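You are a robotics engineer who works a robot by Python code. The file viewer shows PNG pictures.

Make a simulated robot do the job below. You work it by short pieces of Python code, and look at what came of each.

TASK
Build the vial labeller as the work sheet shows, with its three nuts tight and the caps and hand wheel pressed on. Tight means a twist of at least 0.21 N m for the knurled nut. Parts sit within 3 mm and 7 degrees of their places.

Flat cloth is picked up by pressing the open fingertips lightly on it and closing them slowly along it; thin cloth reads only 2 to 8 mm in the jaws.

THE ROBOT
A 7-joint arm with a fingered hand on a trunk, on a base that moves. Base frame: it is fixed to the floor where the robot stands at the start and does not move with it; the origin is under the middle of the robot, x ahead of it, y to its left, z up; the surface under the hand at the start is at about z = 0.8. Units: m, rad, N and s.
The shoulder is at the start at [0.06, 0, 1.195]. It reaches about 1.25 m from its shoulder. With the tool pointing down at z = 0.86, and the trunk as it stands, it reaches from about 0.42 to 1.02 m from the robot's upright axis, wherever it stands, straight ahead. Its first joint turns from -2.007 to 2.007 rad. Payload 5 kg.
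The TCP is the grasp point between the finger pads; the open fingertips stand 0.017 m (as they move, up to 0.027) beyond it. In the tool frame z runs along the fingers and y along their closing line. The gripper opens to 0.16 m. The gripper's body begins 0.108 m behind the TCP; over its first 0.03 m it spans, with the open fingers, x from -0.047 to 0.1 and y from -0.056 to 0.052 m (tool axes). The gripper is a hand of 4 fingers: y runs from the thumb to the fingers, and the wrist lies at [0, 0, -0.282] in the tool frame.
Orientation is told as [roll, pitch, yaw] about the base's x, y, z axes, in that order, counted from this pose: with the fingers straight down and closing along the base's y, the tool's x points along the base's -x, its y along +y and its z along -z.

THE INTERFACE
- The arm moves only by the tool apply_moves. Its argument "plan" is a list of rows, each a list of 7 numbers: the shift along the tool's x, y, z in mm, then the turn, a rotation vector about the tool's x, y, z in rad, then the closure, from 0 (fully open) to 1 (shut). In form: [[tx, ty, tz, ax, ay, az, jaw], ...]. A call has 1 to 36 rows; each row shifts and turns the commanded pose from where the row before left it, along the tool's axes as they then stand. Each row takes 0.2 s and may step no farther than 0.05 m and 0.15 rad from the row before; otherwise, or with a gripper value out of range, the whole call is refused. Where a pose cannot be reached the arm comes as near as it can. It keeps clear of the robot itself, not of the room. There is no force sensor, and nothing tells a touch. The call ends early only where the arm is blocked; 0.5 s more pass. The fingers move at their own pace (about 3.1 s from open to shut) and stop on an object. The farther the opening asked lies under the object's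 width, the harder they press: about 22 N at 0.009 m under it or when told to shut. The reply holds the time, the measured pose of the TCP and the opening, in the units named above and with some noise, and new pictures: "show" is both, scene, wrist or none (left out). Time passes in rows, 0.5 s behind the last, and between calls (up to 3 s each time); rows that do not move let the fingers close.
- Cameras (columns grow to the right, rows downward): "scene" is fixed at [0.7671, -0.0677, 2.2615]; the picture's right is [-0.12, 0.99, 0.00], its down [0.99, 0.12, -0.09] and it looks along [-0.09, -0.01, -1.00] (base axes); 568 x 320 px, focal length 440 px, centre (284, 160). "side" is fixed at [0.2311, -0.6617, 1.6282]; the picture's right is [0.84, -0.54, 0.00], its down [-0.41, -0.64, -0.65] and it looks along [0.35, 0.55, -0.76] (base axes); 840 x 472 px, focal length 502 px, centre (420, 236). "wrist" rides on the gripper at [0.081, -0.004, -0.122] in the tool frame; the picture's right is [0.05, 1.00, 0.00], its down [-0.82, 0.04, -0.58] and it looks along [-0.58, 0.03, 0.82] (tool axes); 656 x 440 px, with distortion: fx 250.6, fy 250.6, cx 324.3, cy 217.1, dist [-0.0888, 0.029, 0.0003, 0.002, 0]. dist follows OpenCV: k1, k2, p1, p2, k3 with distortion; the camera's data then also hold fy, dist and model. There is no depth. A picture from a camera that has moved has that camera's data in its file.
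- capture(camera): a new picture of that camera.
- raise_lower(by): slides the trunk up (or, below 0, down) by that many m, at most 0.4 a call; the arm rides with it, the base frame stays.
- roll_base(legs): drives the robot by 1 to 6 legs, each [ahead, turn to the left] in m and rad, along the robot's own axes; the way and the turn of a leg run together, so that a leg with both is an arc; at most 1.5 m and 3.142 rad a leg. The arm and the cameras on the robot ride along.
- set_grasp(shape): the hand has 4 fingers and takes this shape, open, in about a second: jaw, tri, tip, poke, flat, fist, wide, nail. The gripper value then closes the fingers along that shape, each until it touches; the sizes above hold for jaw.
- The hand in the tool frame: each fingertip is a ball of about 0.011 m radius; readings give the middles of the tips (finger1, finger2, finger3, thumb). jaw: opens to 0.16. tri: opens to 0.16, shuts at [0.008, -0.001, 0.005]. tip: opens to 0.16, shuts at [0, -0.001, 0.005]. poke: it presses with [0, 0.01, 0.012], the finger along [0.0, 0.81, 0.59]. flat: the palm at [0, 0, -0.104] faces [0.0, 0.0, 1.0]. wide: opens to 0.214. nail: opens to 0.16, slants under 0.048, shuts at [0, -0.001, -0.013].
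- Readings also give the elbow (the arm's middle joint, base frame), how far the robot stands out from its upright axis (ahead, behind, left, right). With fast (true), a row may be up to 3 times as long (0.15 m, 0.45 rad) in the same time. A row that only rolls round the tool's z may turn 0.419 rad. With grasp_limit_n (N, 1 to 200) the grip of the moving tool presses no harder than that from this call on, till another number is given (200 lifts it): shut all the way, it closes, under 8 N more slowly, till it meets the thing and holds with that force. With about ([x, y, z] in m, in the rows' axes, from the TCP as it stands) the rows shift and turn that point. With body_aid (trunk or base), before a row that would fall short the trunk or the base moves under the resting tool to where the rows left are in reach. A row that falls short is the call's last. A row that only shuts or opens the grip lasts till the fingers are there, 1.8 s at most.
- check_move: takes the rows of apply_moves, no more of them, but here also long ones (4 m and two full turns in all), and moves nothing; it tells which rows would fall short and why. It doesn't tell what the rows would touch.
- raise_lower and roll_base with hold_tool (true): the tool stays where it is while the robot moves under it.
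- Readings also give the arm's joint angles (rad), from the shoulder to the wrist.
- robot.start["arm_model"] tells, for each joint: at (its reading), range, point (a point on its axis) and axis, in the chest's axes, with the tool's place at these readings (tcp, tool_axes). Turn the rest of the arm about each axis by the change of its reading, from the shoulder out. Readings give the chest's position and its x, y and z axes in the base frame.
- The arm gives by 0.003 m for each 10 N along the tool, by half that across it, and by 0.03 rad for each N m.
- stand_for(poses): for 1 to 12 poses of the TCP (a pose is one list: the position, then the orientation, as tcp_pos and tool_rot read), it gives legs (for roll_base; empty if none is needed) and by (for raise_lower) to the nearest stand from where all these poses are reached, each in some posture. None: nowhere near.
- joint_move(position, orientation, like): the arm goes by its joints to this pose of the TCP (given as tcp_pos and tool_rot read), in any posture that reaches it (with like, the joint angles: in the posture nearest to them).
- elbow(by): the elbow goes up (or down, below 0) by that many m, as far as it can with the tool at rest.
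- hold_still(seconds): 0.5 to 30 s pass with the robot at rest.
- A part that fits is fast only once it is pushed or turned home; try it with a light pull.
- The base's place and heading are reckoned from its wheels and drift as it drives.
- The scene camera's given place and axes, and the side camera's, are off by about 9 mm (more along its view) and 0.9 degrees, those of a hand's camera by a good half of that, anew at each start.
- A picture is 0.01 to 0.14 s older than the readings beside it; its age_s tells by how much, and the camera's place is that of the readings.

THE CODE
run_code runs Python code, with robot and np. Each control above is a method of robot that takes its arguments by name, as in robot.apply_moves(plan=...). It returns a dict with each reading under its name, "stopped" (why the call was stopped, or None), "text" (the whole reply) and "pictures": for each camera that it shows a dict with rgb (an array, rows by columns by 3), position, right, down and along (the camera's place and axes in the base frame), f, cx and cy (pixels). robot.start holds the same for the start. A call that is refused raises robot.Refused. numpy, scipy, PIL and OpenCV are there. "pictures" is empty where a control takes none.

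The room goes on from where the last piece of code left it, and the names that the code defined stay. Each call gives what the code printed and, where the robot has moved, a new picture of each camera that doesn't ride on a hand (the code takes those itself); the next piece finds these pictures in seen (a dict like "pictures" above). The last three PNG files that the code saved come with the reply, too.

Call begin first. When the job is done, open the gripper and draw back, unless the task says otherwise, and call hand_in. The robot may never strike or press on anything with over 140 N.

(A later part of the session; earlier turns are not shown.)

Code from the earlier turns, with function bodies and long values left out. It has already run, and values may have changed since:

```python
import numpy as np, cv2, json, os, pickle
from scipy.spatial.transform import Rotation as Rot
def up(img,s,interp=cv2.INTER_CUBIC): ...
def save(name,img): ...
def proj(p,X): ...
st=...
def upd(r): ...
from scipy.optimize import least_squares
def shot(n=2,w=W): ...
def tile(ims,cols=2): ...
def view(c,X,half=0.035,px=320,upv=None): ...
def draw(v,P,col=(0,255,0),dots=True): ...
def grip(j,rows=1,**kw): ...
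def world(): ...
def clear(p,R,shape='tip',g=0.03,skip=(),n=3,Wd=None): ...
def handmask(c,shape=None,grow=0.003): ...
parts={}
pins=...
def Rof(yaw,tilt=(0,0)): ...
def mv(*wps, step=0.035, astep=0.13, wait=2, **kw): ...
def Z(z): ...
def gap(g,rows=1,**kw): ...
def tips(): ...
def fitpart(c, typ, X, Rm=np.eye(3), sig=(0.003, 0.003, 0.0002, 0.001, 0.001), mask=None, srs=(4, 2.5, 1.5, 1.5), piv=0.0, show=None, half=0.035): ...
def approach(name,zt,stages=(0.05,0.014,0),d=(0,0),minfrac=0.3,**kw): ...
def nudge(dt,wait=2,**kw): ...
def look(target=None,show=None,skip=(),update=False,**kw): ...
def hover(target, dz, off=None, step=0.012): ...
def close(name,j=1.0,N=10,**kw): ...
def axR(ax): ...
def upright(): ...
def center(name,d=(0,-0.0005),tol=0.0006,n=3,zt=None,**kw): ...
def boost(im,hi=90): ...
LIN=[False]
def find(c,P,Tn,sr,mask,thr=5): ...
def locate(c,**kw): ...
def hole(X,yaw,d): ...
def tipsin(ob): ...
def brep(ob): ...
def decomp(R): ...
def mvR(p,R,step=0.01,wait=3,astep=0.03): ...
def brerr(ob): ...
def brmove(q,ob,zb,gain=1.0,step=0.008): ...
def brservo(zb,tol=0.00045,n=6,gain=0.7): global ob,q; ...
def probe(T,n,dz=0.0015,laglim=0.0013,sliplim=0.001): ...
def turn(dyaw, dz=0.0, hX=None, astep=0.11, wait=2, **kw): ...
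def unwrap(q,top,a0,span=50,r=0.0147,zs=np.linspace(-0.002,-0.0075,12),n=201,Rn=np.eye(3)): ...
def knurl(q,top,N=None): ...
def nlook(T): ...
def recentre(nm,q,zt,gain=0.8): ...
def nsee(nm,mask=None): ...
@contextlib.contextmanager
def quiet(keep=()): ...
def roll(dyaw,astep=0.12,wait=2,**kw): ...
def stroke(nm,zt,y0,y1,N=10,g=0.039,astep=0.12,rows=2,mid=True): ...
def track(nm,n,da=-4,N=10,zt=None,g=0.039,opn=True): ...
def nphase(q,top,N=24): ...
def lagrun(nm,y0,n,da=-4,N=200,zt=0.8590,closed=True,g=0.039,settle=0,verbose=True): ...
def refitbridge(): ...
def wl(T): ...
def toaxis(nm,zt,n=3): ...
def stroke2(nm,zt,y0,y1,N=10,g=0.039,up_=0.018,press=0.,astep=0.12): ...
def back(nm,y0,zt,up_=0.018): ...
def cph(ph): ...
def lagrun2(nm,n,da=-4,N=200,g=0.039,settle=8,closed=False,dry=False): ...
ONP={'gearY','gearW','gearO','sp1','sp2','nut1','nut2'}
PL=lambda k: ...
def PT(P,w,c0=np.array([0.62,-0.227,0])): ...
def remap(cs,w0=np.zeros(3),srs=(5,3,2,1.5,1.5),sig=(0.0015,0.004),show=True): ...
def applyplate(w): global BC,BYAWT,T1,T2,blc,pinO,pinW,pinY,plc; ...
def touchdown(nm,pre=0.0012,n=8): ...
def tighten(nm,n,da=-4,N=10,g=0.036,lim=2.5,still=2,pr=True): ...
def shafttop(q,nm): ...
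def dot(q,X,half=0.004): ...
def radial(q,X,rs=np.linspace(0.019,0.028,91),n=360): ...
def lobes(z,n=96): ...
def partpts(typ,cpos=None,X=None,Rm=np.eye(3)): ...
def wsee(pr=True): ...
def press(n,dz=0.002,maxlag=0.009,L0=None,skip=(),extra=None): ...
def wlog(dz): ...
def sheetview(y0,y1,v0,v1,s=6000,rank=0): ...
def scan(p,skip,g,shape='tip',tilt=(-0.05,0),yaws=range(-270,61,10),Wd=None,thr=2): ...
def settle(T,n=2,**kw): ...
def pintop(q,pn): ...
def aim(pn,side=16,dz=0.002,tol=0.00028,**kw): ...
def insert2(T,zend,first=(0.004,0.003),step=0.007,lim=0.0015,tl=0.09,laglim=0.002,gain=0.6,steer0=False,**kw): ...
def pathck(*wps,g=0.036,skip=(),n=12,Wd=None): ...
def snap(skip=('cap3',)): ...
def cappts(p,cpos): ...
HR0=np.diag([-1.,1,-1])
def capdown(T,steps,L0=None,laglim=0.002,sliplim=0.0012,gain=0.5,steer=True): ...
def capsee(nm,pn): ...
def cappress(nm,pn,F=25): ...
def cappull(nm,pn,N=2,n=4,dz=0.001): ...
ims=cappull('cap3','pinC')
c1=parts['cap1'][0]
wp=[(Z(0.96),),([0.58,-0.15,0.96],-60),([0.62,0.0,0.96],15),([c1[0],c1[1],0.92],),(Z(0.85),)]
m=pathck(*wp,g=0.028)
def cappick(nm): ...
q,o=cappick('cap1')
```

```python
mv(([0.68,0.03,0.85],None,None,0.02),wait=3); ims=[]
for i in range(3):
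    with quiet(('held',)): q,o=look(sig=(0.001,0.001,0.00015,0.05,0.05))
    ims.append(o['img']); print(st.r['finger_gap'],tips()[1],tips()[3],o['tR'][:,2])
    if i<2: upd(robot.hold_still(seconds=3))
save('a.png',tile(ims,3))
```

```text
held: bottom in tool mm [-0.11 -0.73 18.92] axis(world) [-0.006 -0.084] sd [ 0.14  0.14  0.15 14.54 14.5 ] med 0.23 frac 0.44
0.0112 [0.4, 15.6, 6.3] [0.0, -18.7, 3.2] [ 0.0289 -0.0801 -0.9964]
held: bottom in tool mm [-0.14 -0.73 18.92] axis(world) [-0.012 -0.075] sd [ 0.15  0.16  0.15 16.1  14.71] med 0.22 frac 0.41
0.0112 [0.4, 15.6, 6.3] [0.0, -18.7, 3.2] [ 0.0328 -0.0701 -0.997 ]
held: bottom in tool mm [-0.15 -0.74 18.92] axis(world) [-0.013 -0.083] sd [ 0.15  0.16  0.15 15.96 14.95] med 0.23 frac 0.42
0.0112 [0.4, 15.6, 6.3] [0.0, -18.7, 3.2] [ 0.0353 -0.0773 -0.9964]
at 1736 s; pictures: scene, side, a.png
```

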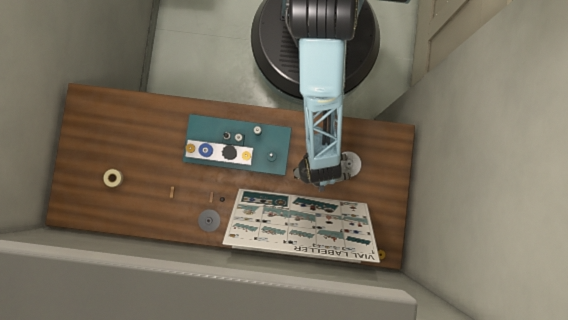

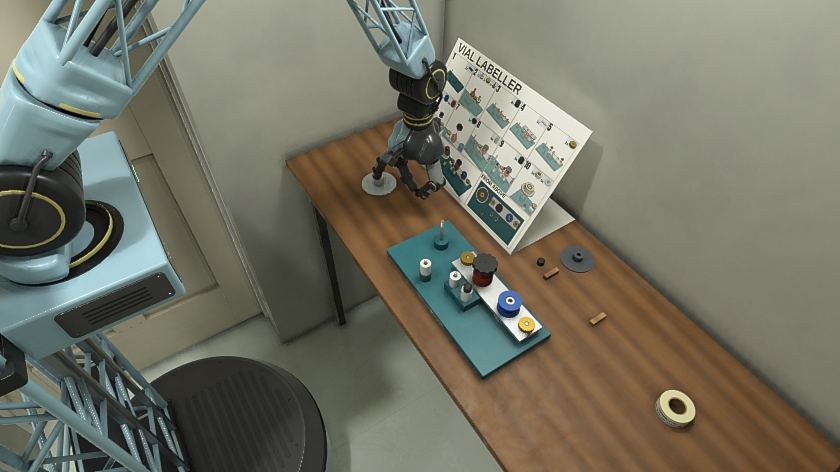

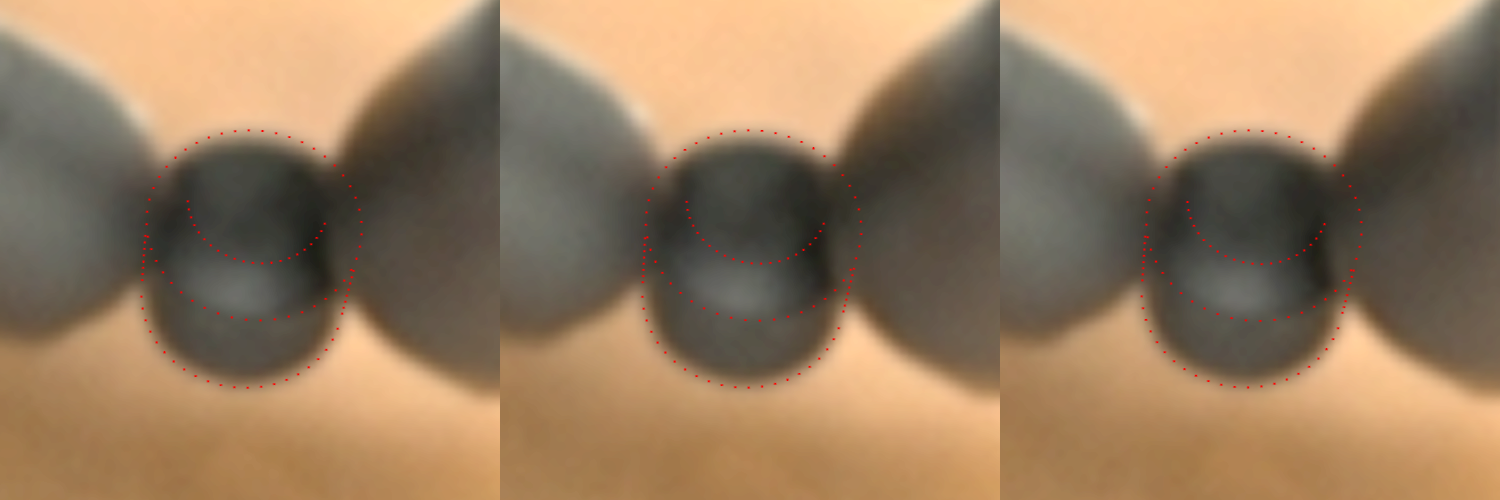

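```python
a=np.array([0.025,-0.06,-1.]); a/=np.linalg.norm(a)
def hRfrom(a):
    v=np.cross([0,0,-1.],a); return Rot.from_rotvec(v).as_matrix()@HR0
st.hR=hRfrom(a); st.hX=np.array([-0.0001,-0.0008,0.0189]); print(st.hR[:,2],upright())
pA=pins['pinA'][0]
wp=[(Z(0.94),),([0.58,-0.05,0.945],5,upright()),([pA[0],pA[1],0.93],)]
m=pathck(*wp,g=0.016); assert m>5
mv(*wp,wait=2,step=0.025); T=pA.copy(); hover(T,0.02)
with quiet(('held',)): q,o=look(T,sig=(0.001,0.001,0.00015,0.05,0.05))
print(st.r['finger_gap']); SG=(0.001,0.001,0.00015,0.01,0.01)
T,q,o=aim('pinA',side=12,sig=SG); print(o['R'][:,2])
```

```text
[ 0.0249 -0.0598 -0.9979] [0.0598 0.0249]
  leg [0.68 0.03 0.94] 14.999999999999998 (14.9, 'reel.1', np.float64(0.0))
  leg [ 0.58  -0.05   0.945] 5 (73.6, 'post', np.float64(0.82))
  leg [ 0.572 -0.169  0.93 ] 5 (39.9, 'pinA', np.float64(1.0))
held: bottom in tool mm [ 0.01 -0.69 18.93] axis(world) [ 0.04 -0.  ] sd [ 0.12  0.12  0.15 12.92 12.85] med 0.25 frac 0.54
0.0112
pinA top off mm [-0.65 -0.1 ] n 27 / 40 med 0.50
  >> bottom - target mm [-1.13 -0.5   7.86]
  >> bottom - target mm [-0.16 -0.48  3.54]
  >> bottom - target mm [-0.17 -0.45  2.59]
  >> bottom - target mm [-0.21  0.35  2.28]
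  >> bottom - target mm [-0.23  0.31  2.29]
  >> bottom - target mm [-0.02 -0.51  2.24]
  >> bottom - target mm [-0.06 -0.39  2.15]
  >> bottom - target mm [0.   0.34 2.03]
  >> bottom - target mm [-0.11  0.29  2.02]
[ 0.0085 -0.0004  1.    ]
at 1750 s; pictures: scene, side, b.png
```

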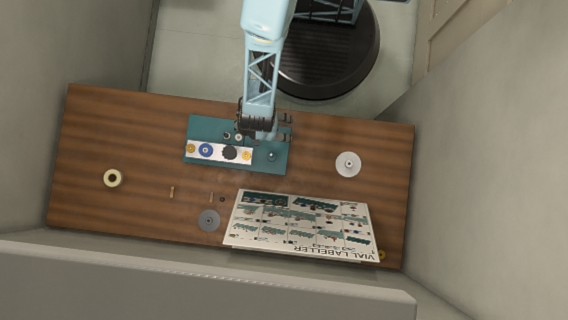

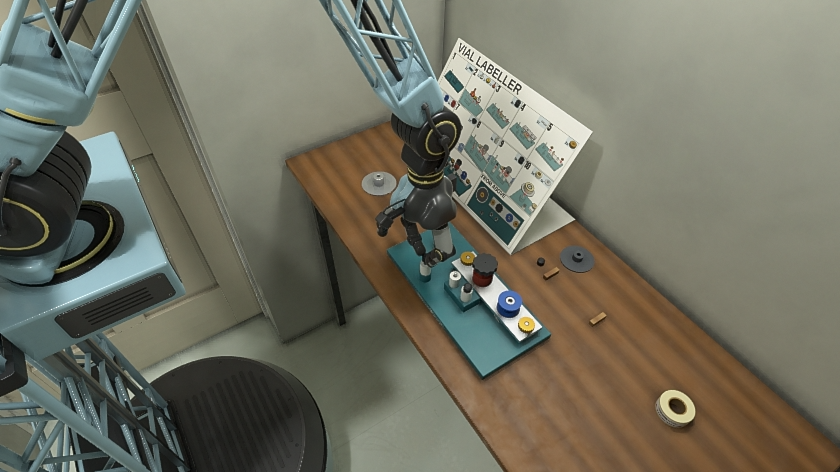

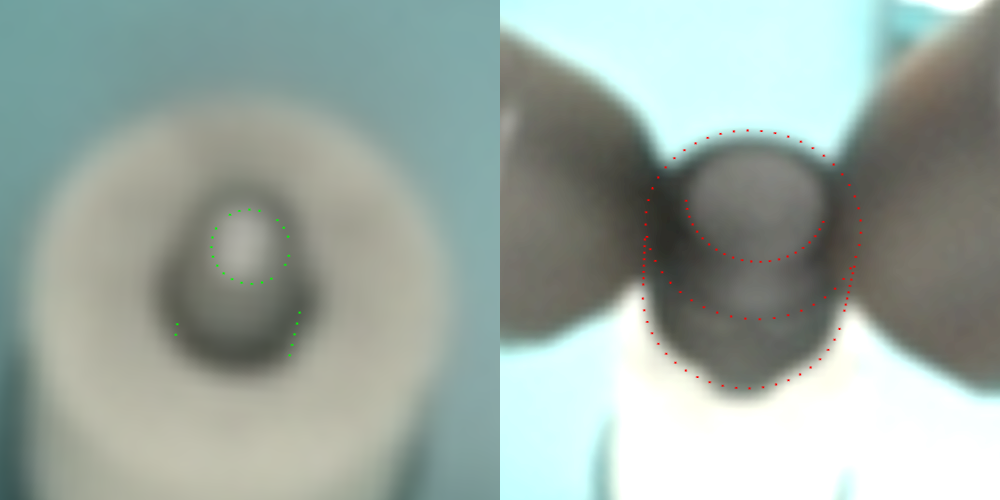

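```python
q,o,L0=capdown(T,[0.002,0.002,0.002,0.002,0.002,0.0015,0.0015],laglim=0.0018)
```

```text
bottom-target [ 0.15  0.35 -0.3 ] z 0.8739 tcp 0.8927 axis [ 0.028 -0.008] slip [-0.05  0.04  0.01] lag -0.32 frac 0.46 gap 0.0112 [15.6, 6.3] [-18.7, 3.2]
  bottom-target [-1.34 -0.03 -1.73] z 0.8724 tcp 0.8912 axis [0.008 0.003] slip [ 0.7  -0.26  0.04] lag 0.24 frac 0.22 gap 0.0071 [9.6, 5.3] [-13.6, 2.3]
  bottom-target [-0.78 -0.27 -2.13] z 0.8720 tcp 0.8908 axis [0.012 0.004] slip [ 0.88 -0.35  0.05] lag 1.84 frac 0.13 gap 0.0049 [9.6, 5.3] [-13.2, 3.4]
STOP
at 1753 s; pictures: scene, side, a.png
```

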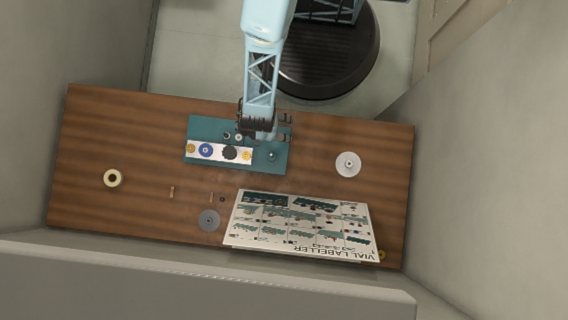

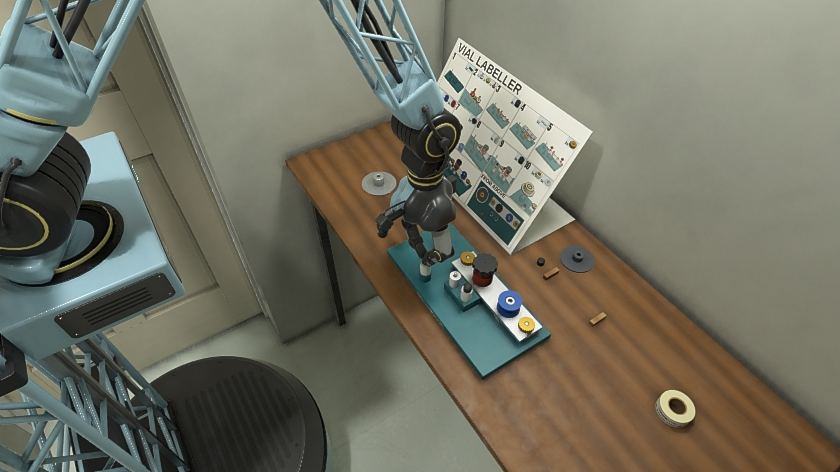

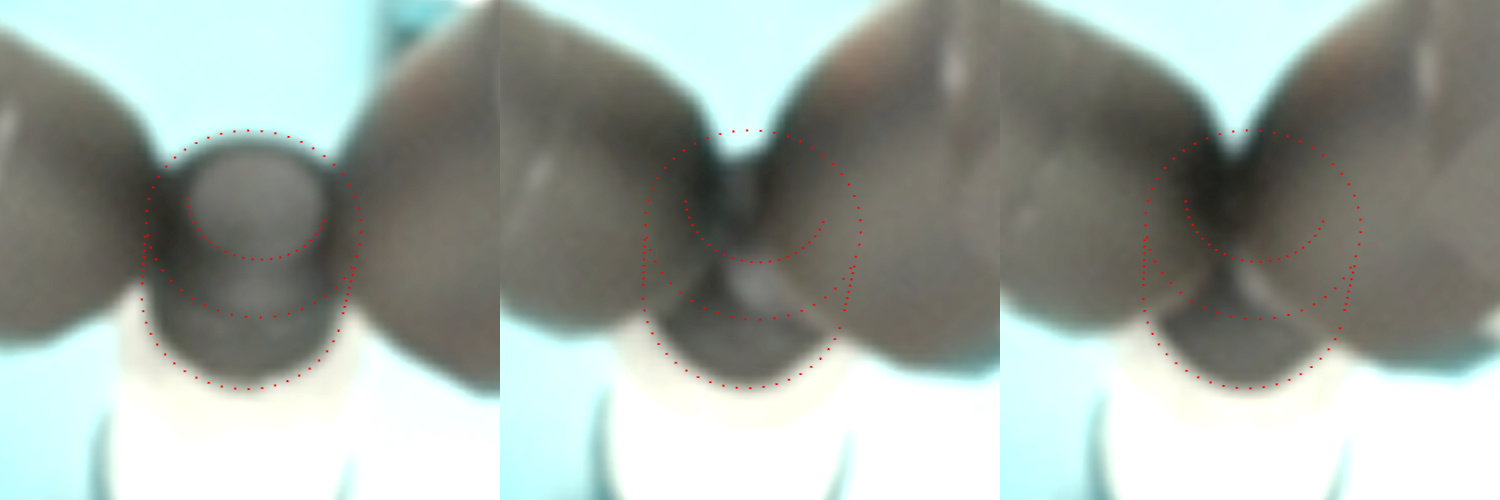

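```python
parts['cap1']=(np.r_[T[:2],0.8655],'cap'); st.held=None; ONP.add('cap1')
mv((st.p+[0,0,0.004],None,None,0.002),wait=0); gap(0.026,2); mv((Z(0.915),None,(0,0),0.01),wait=3)
q,o=capsee('cap1','pinA'); i0=o['img']
nudge([30,0,0],wait=3); q,o=capsee('cap1','pinA'); save('a.png',tile([i0,o['img']],2)); save('b.png',up(q['rgb'],2))
```

```text
cap1 bottom z 0.8689 xy off [ 0.09 -0.27] med 0.29 frac 0.31
cap1 bottom z 0.8614 xy off [ 0.01 -0.29] med 0.33 frac 0.23
at 1758 s; pictures: scene, side, a.png, b.png
```

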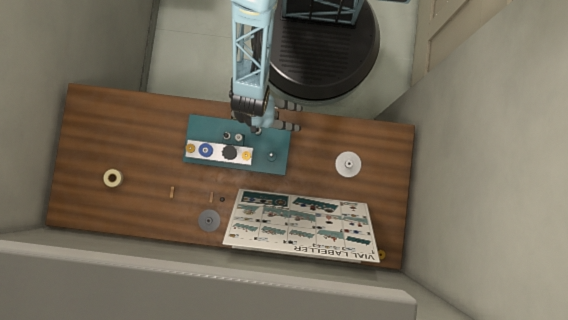

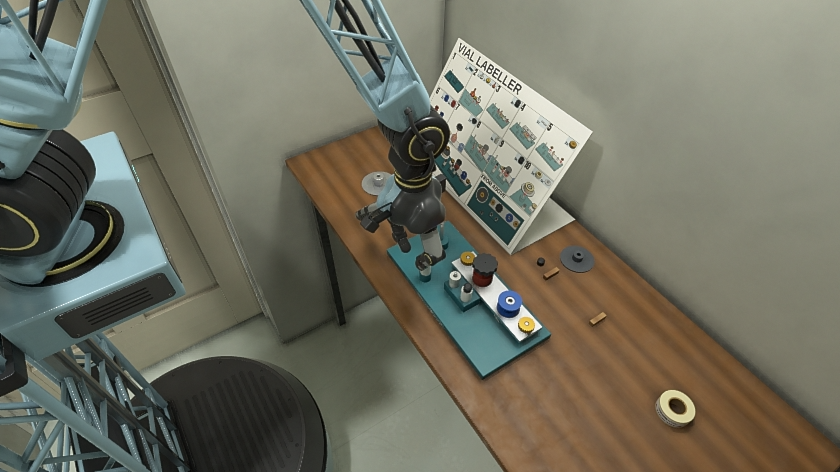

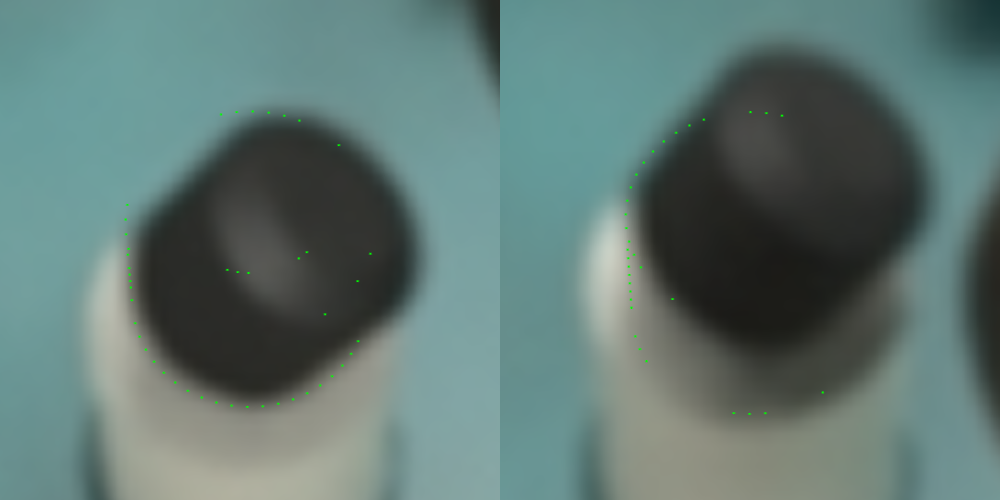

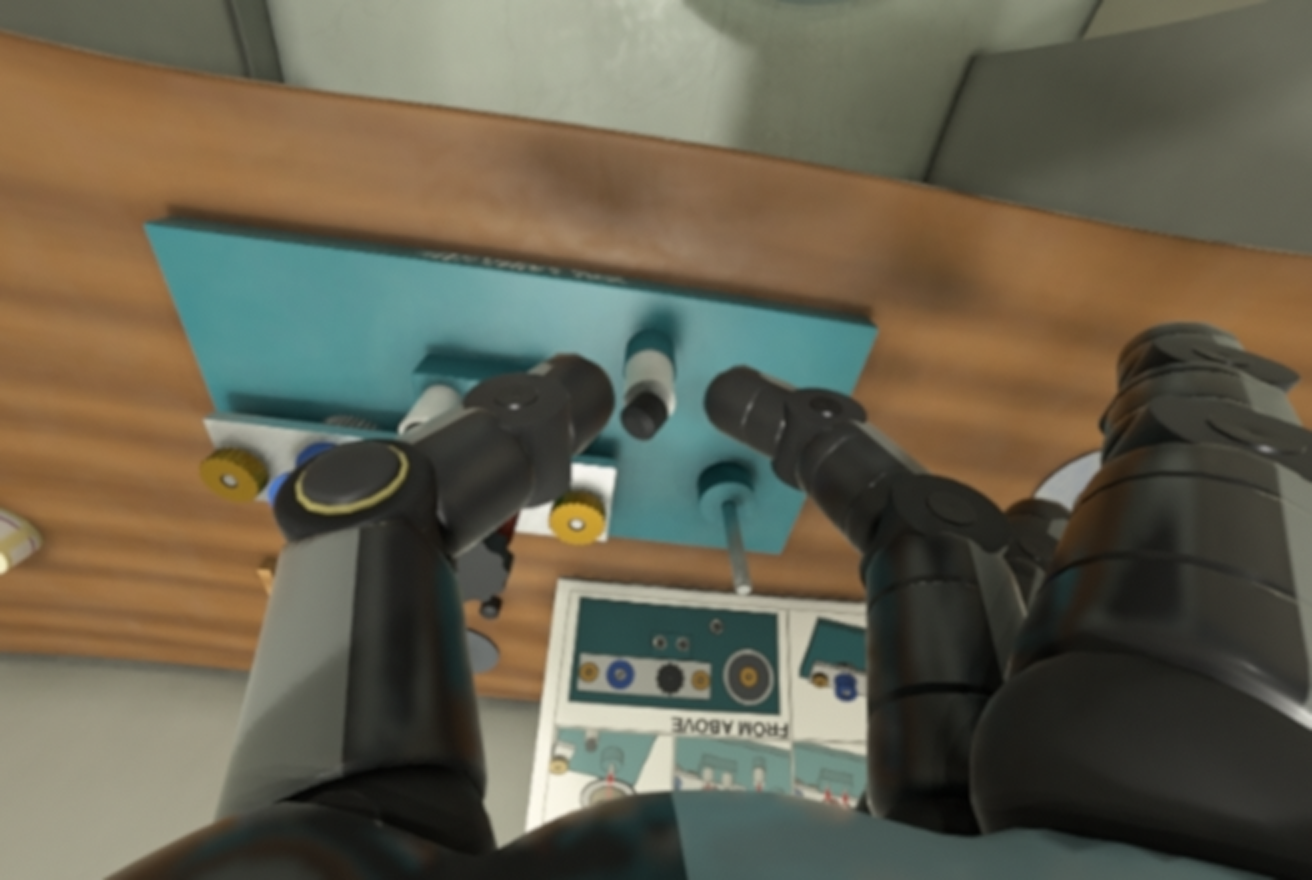

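```python
with quiet(): V1=[locate(s,skip=('cap1','pinA')) for s in st.shots[-6:] if 'P' in s][-2:]
print([v['P'] for v in V1])
def multifit(Vs,typ,X,rv,srs=(4,3,2,1.5,1.5),thr=2,half=0.018):
    z=np.r_[X,rv[:2]]; LIN[0]=True
    try:
        for sr in srs:
            Rm=Rot.from_rotvec([z[3],z[4],0]).as_matrix(); E=[]
            for q in Vs:
                P,Tn=partpts(typ,q['position'],z[:3],Rm); e,n,ok=find(q,z[:3]+P@Rm.T,Tn@Rm.T,sr,handmask(q),thr=thr); E.append((P[ok],e[ok],n[ok]))
            def res(z):
                Rm=Rot.from_rotvec([z[3],z[4],0]).as_matrix()
                return np.concatenate([((proj(q,z[:3]+P@Rm.T)-e)*n).sum(1)/0.4 for q,(P,e,n) in zip(Vs,E)])
            z=least_squares(res,z,x_scale=[1e-3]*3+[0.05]*2,loss='soft_l1').x
    finally: LIN[0]=False
    Rm=Rot.from_rotvec([z[3],z[4],0]).as_matrix(); ims=[]
    for q in Vs:
        v=view(q,z[:3]+Rm@[0,0,0.007],half,500,upv=-q['R'][:,2]); v['rgb']=boost(v['rgb'],150); P,_=partpts(typ,q['position'],z[:3],Rm); draw(v,z[:3]+P@Rm.T,(255,0,0)); ims.append(v['rgb'])
    return z[:3],Rm,ims
X,Rm,ims=multifit(V1,'cap',np.r_[pA[:2],0.8705],np.array([0.4,0.0]))
print('bottom',(X-pA)*1e3,X,'axis',Rm[:,2],'top',(X+Rm@[0,0,0.015]-pA)*1e3); save('a.png',tile(ims,2))
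```

```text
[array([ 0.5722, -0.1671,  0.9179]), array([ 0.5421, -0.1702,  0.9174])]
bottom [-0.3952  0.7557 -4.9814] [ 0.5713 -0.1683  0.8692] axis [ 0.1456 -0.4434  0.8844] top [ 1.7881 -5.8959  8.2847]
at 1758 s; pictures: a.png
```

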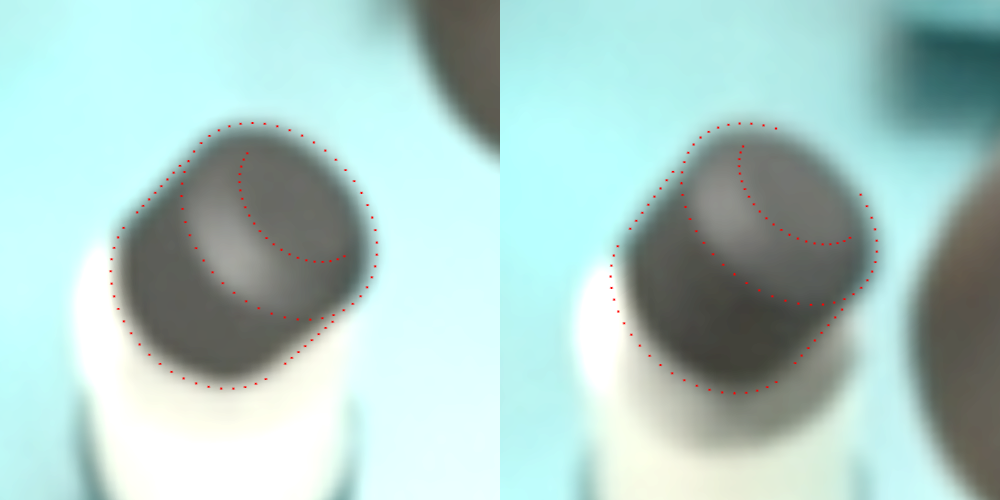

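```python
tgt=np.r_[pA[:2],0.8828]
print(clear(tgt,Rof(np.radians(18),(0,0)),'tip',0.034,('cap1','pinA'),3))
gap(0.034,1); mv((np.r_[pA[:2],0.912],18,(0,0),0.015),wait=3)
with quiet(): q=locate(shot(),skip=('cap1','pinA'))
off=q['P']-st.p; mv((np.r_[tgt[:2],0.893]-off,None,None,0.006),wait=3)
with quiet(): q=locate(shot(),skip=('cap1','pinA'))
off=q['P']-st.p; mv((tgt-off,None,None,0.004),wait=3)
ims=[]
def peek():
    with quiet(): q=locate(shot(),skip=('cap1','pinA'))
    ims.append(boost(view(q,np.r_[pA[:2],0.874],0.025,500,upv=-q['R'][:,2])['rgb'],170)); print(np.round((q['P']-tgt)*1e3,2),st.r['finger_gap'],tips()[1],tips()[3]); return q
peek()
for g in (0.026,0.022,0.018):
    gap(g,2,grasp_limit_n=3); q=peek()
save('a.png',tile(ims,2))
```

```text
[(9.2, 'rol1.0'), (16.9, 'rol3.0'), (20.5, 'pinB')]
[ 0.31 -0.04 -0.76] 0.0332 [0.4, 26.6, 5.9] [-0.2, -30.1, 3.7]
[ 0.27 -0.06 -0.68] 0.0275 [0.0, 23.8, 5.5] [0.0, -26.4, 4.6]
[ 0.26 -0.02 -0.72] 0.0235 [0.1, 22.0, 5.9] [0.1, -23.6, 3.3]
[ 0.12  0.12 -0.74] 0.0185 [0.4, 19.2, 5.9] [0.2, -22.1, 3.7]
at 1766 s; pictures: scene, side, a.png
```

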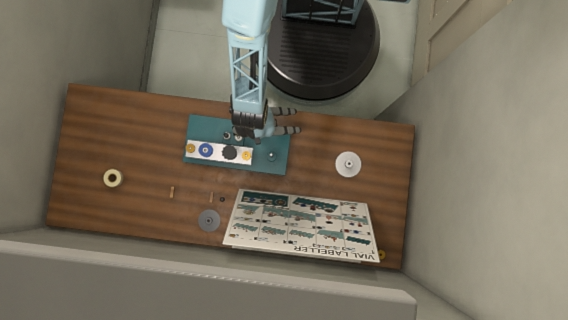

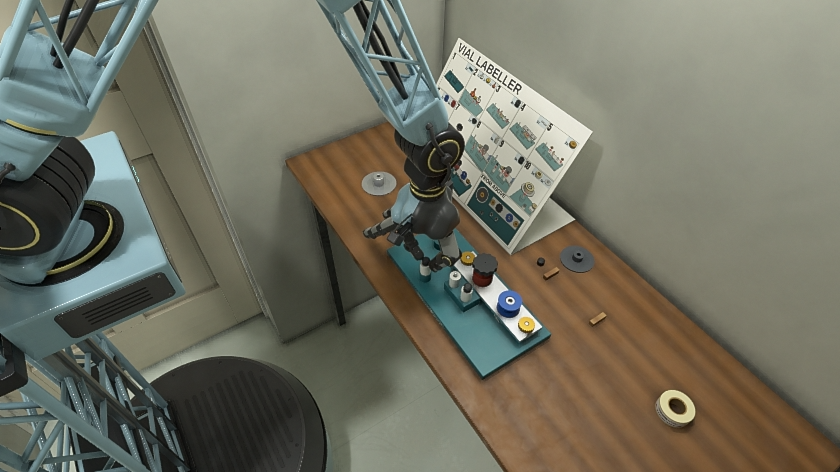

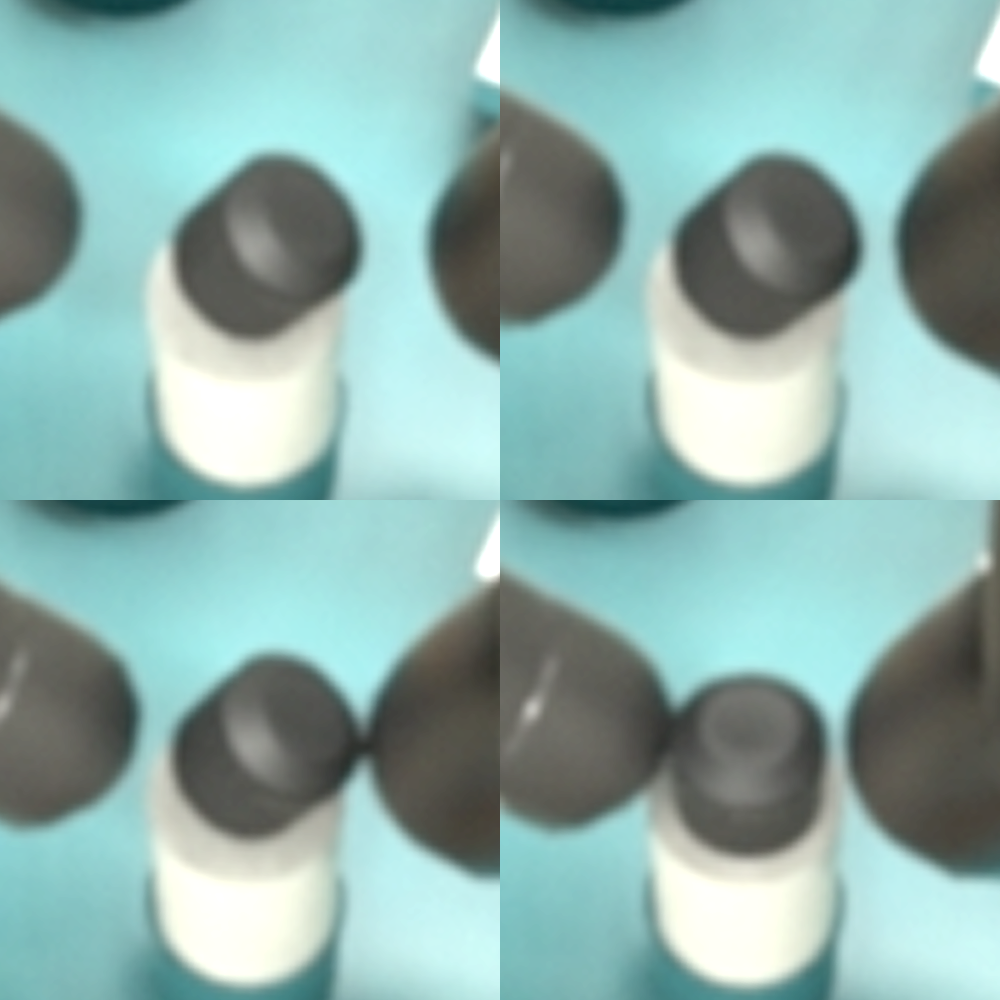

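```python
gap(0.028,2); mv((st.p+[0,0,0.012],None,None,0.005),(Z(0.915),None,None,0.012),wait=3)
q,o=capsee('cap1','pinA'); i0=o['img']
assert o['frac']>0.5
ims=cappress('cap1','pinA')
q,o=capsee('cap1','pinA'); i1=o['img']
nudge([30,0,0],wait=3); q,o=capsee('cap1','pinA'); save('a.png',tile([i0]+ims+[i1,o['img']],3))
```

```text
cap1 bottom z 0.8650 xy off [-0.   -0.23] med 0.14 frac 0.86
[[30.0, 112.4, -4.9], [0.0, 6.2, 6.2], [-29.5, 113.0, -5.7], [0.0, -10.2, 3.0]]
  off [ 0.41 -1.78  2.73]
  off [ 0.39 -0.35  0.02]
tcp z 0.8964 lag 0.39 (~1 N) lat [ 0.5 -1.4] tips z [7.2 4.6] y [  6.8 -10.6] 
tcp z 0.8947 lag 0.71 (~2 N) lat [ 0.6 -1.2] tips z [7.2 4.6] y [  7.8 -10.6] 
tcp z 0.8941 lag 2.11 (~7 N) lat [ 0.6 -0.8] tips z [6.9 3. ] y [ 7.2 -9.7] 
tcp z 0.8939 lag 3.90 (~13 N) lat [ 0.5 -1. ] tips z [6.2 3. ] y [ 6.5 -9.7] 
tcp z 0.8937 lag 5.68 (~19 N) lat [ 0.5 -1. ] tips z [6.2 3. ] y [ 6.5 -9.7] 
tcp z 0.8934 lag 7.42 (~25 N) lat [ 0.5 -1. ] tips z [6.6 2.5] y [ 8.  -9.3] 
tcp z 0.8927 lag 8.66 (~29 N) lat [ 1. -2.] tips z [6.8 2.1] y [ 9.  -9.3] 
cap1 bottom z 0.8659 xy off [-0.16  0.21] med 0.13 frac 0.89
cap1 bottom z 0.8662 xy off [-0.1   0.25] med 0.14 frac 0.89
at 1785 s; pictures: scene, side, a.png
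```

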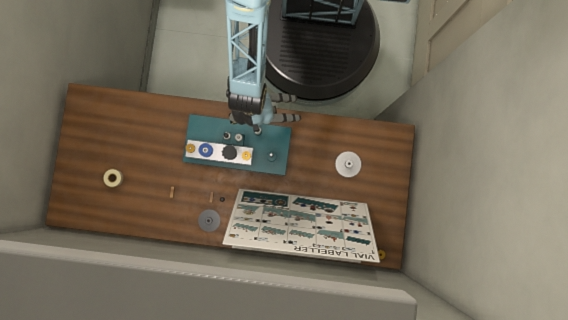

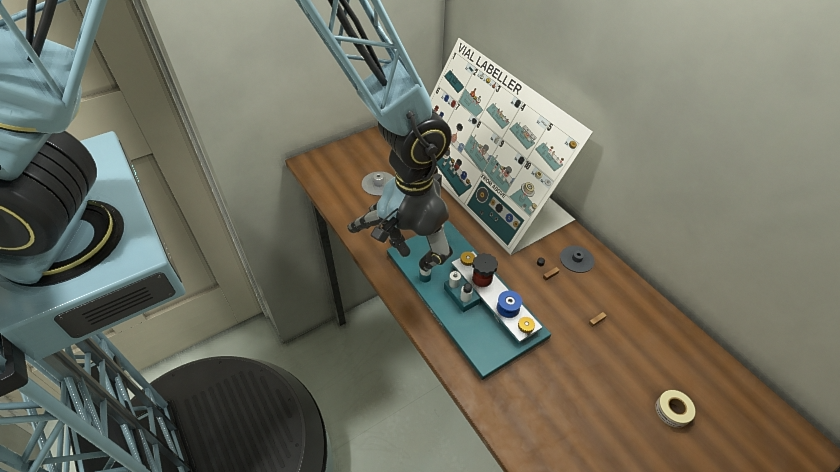

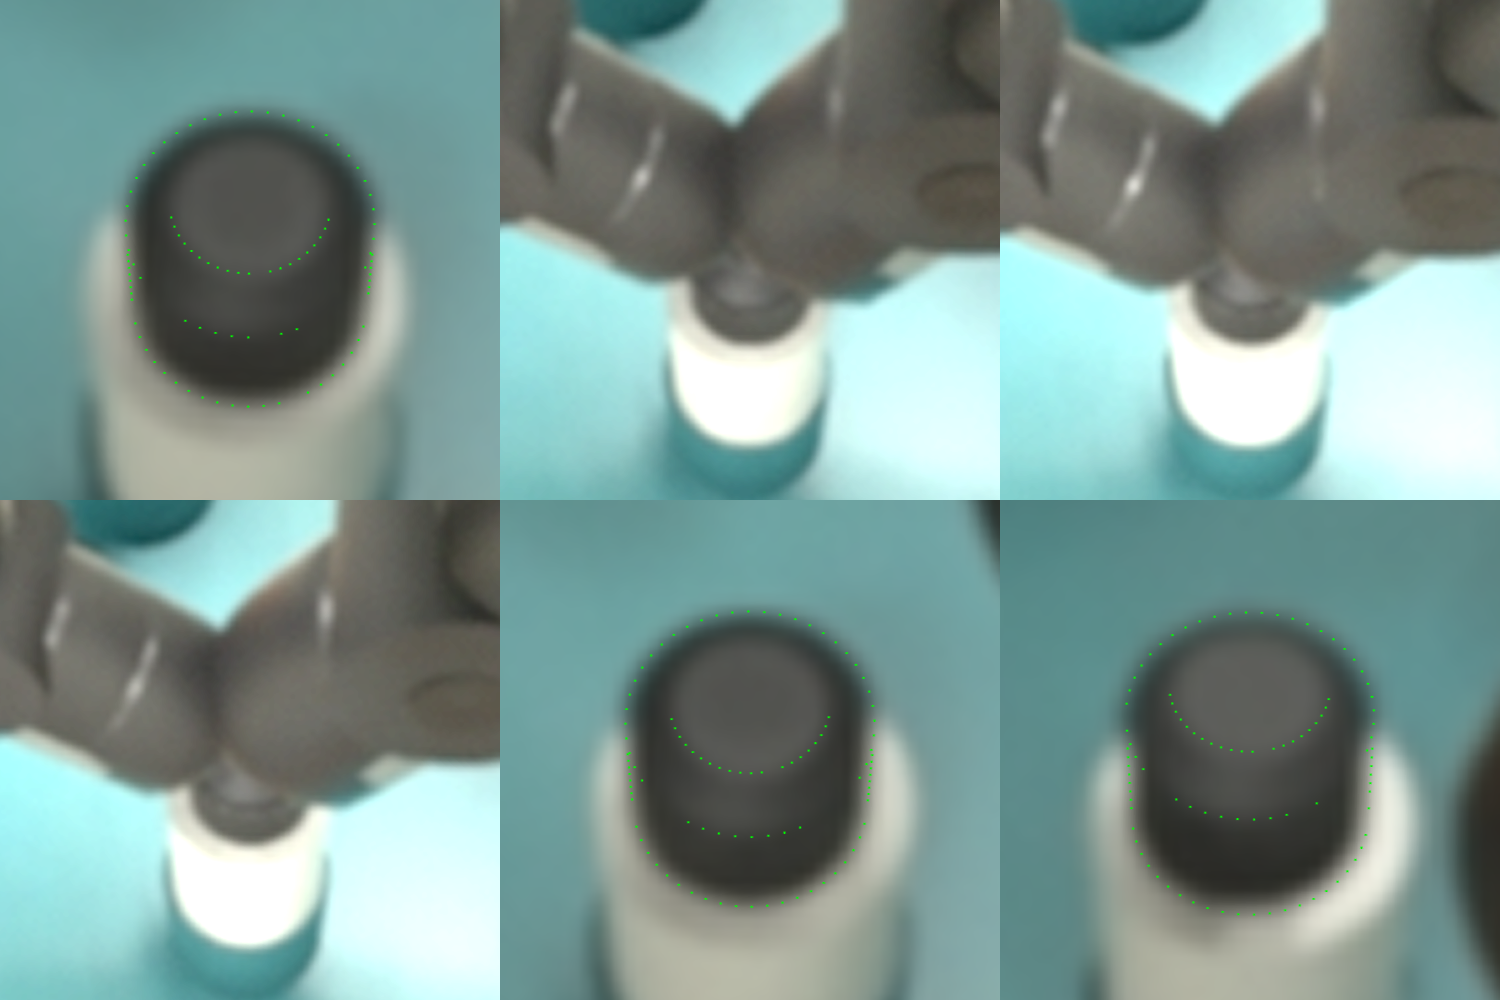

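```python
ims=cappull('cap1','pinA'); q,o=capsee('cap1','pinA'); save('a.png',tile(ims+[o['img']],3))
parts['cap1']=(np.r_[pins['pinA'][0][:2],0.8658],'cap')
c2=parts['cap2'][0]; Wd=world(); res_=[]
for yw in range(-270,61,5):
    for tx in (-0.3,-0.2,-0.1,0,0.1,0.2):
        for ty in (-0.3,-0.15,0,0.15,0.3):
            R_=Rof(np.radians(yw),(tx,ty)); p_=np.r_[c2[:2],0.8135]-R_@[0,0,0.005]
            c_=clear(p_,R_,'tip',0.026,('cap2','table'),2,Wd); ct=clear(p_,R_,'tip',0.026,[k for k in Wd if k!='table'],1,Wd) if c_[0][0]>2 else None
            if ct: res_.append((c_[0][0],yw,tx,ty,c_,ct))
res_.sort(key=lambda a:(abs(a[2])+abs(a[3]),-a[0]))
for r_ in res_[:25]: print(r_)
```

```text
off [ 0.43  0.23 -0.95]
gap 0.0138 [[30.0, 118.3, -9.7], [0.4, 16.9, 6.1], [-29.6, 115.9, -9.7], [0.7, -19.7, 3.6]]
  tcp 0.8831 lag 0.00 cap bottom 0.8659 frac 0.65 gap 0.0138
  tcp 0.8837 lag -0.36 cap bottom 0.8660 frac 0.60 gap 0.0139
  tcp 0.8854 lag 0.32 cap bottom 0.8660 frac 0.66 gap 0.0139
  tcp 0.8861 lag 0.05 cap bottom 0.8658 frac 0.65 gap 0.0139
  tcp 0.8873 lag 0.19 cap bottom 0.8659 frac 0.62 gap 0.0138
cap1 bottom z 0.8662 xy off [-0.2   0.33] med 0.14 frac 0.86
(6.2, -110, -0.2, 0, [(6.2, 'sheet'), (9.6, 'disc.1')], [(-2.6, 'table')])
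(6.1, -105, -0.2, 0, [(6.1, 'disc.1'), (6.4, 'sheet')], [(-2.6, 'table')])
(4.5, -100, -0.2, 0, [(4.5, 'disc.1'), (6.4, 'sheet')], [(-2.6, 'table')])
(4.3, -95, -0.2, 0, [(4.3, 'disc.1'), (4.5, 'sheet')], [(-2.6, 'table')])
(3.6, 55, -0.2, 0, [(3.6, 'stick2'), (4.5, 'sheet')], [(-2.6, 'table')])
(2.7, -90, -0.2, 0, [(2.7, 'sheet'), (5.5, 'disc.1')], [(-2.6, 'table')])
(2.7, 60, -0.2, 0, [(2.7, 'bridge'), (4.6, 'red.0')], [(-2.6, 'table')])
(5.3, -70, -0.1, 0.15, [(5.3, 'sheet'), (6.1, 'disc.0')], [(-0.1, 'table')])
(3.9, -75, -0.1, 0.15, [(3.9, 'disc.0'), (8.8, 'sheet')], [(-0.1, 'table')])
(3.8, -115, -0.1, 0.15, [(3.8, 'disc.0'), (6.2, 'sheet')], [(-0.1, 'table')])
(3.8, -110, -0.1, 0.15, [(3.8, 'disc.0'), (4.4, 'disc.1')], [(-0.1, 'table')])
(3.8, -80, -0.1, 0.15, [(3.8, 'disc.0'), (6.3, 'disc.1')], [(-0.1, 'table')])
(8.4, -115, -0.3, 0, [(8.4, 'sheet'), (12.2, 'stick2')], [(-5.1, 'table')])
(7.6, -110, -0.3, 0, [(7.6, 'sheet'), (14.0, 'stick2')], [(-5.1, 'table')])
(6.6, -105, -0.3, 0, [(6.6, 'sheet'), (13.8, 'disc.1')], [(-5.1, 'table')])
(6.1, -100, -0.3, 0, [(6.1, 'sheet'), (12.8, 'disc.1')], [(-5.1, 'table')])
(5.5, -60, 0, 0.3, [(5.5, 'stick2'), (6.9, 'foot')], [(-6.9, 'table')])
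(4.5, -95, -0.3, 0, [(4.5, 'sheet'), (12.7, 'disc.1')], [(-5.1, 'table')])
(4.5, 60, -0.3, 0, [(4.5, 'sheet'), (5.5, 'stick2')], [(-5.1, 'table')])
(3.7, -65, 0, 0.3, [(3.7, 'disc.0'), (6.9, 'foot')], [(-6.9, 'table')])
(3.0, -55, 0, 0.3, [(3.0, 'foot'), (3.8, 'stick2')], [(-6.9, 'table')])
(2.9, -120, -0.3, 0, [(2.9, 'sheet'), (10.6, 'stick2')], [(-5.1, 'table')])
(2.9, -90, -0.3, 0, [(2.9, 'sheet'), (13.2, 'disc.1')], [(-5.1, 'table')])
(11.1, -115, -0.2, 0.15, [(11.1, 'stick2'), (13.0, 'disc.0')], [(-2.6, 'table')])
(10.5, -80, -0.2, 0.15, [(10.5, 'disc.1'), (11.9, 'sheet')], [(-2.6, 'table')])
at 1795 s; pictures: scene, side, a.png
```

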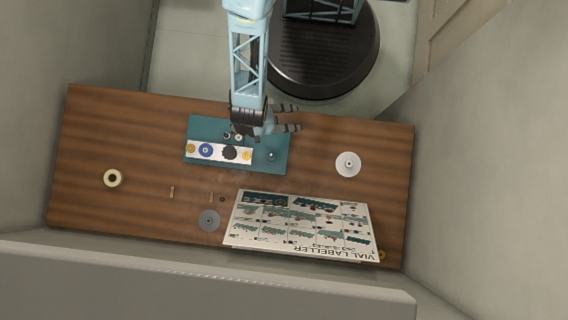

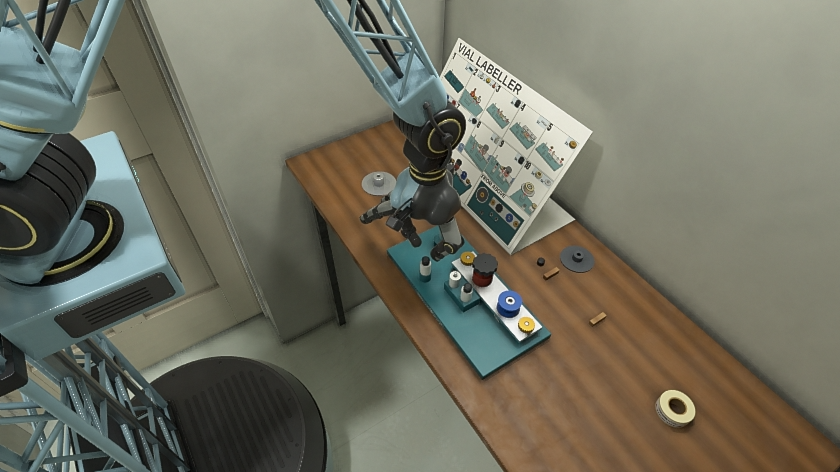

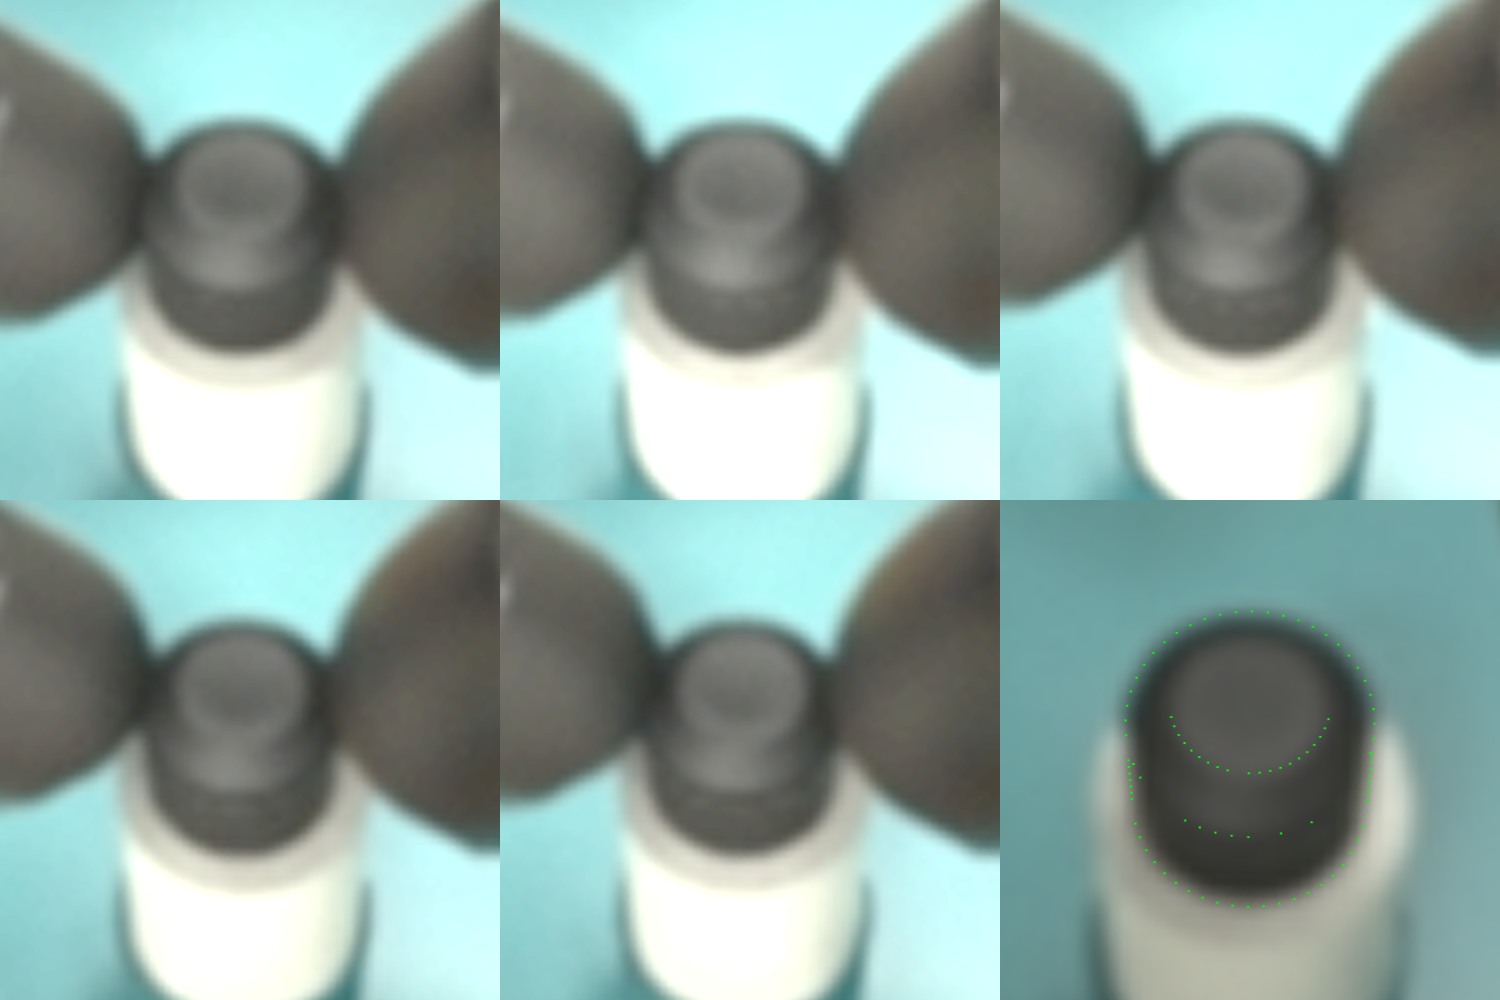

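```python
ims=cappull('cap1','pinA',N=3.5); q,o=capsee('cap1','pinA'); save('a.png',tile(ims+[o['img']],3))
```

```text
off [ 0.64 -1.07  0.34]
gap 0.0114 [[30.3, 114.0, -5.9], [0.2, 17.1, 7.9], [-29.8, 112.7, -4.8], [0.3, -18.6, 4.0]]
  tcp 0.8846 lag 0.00 cap bottom 0.8658 frac 0.57 gap 0.0114
  tcp 0.8847 lag -0.91 cap bottom 0.8660 frac 0.57 gap 0.0114
  tcp 0.8856 lag -1.01 cap bottom 0.8657 frac 0.58 gap 0.0113
  tcp 0.8872 lag -0.42 cap bottom 0.8657 frac 0.54 gap 0.0108
  tcp 0.8878 lag -0.76 cap bottom 0.8657 frac 0.55 gap 0.0106
cap1 bottom z 0.8659 xy off [-0.18  0.23] med 0.14 frac 0.84
at 1805 s; pictures: scene, side, a.png
```

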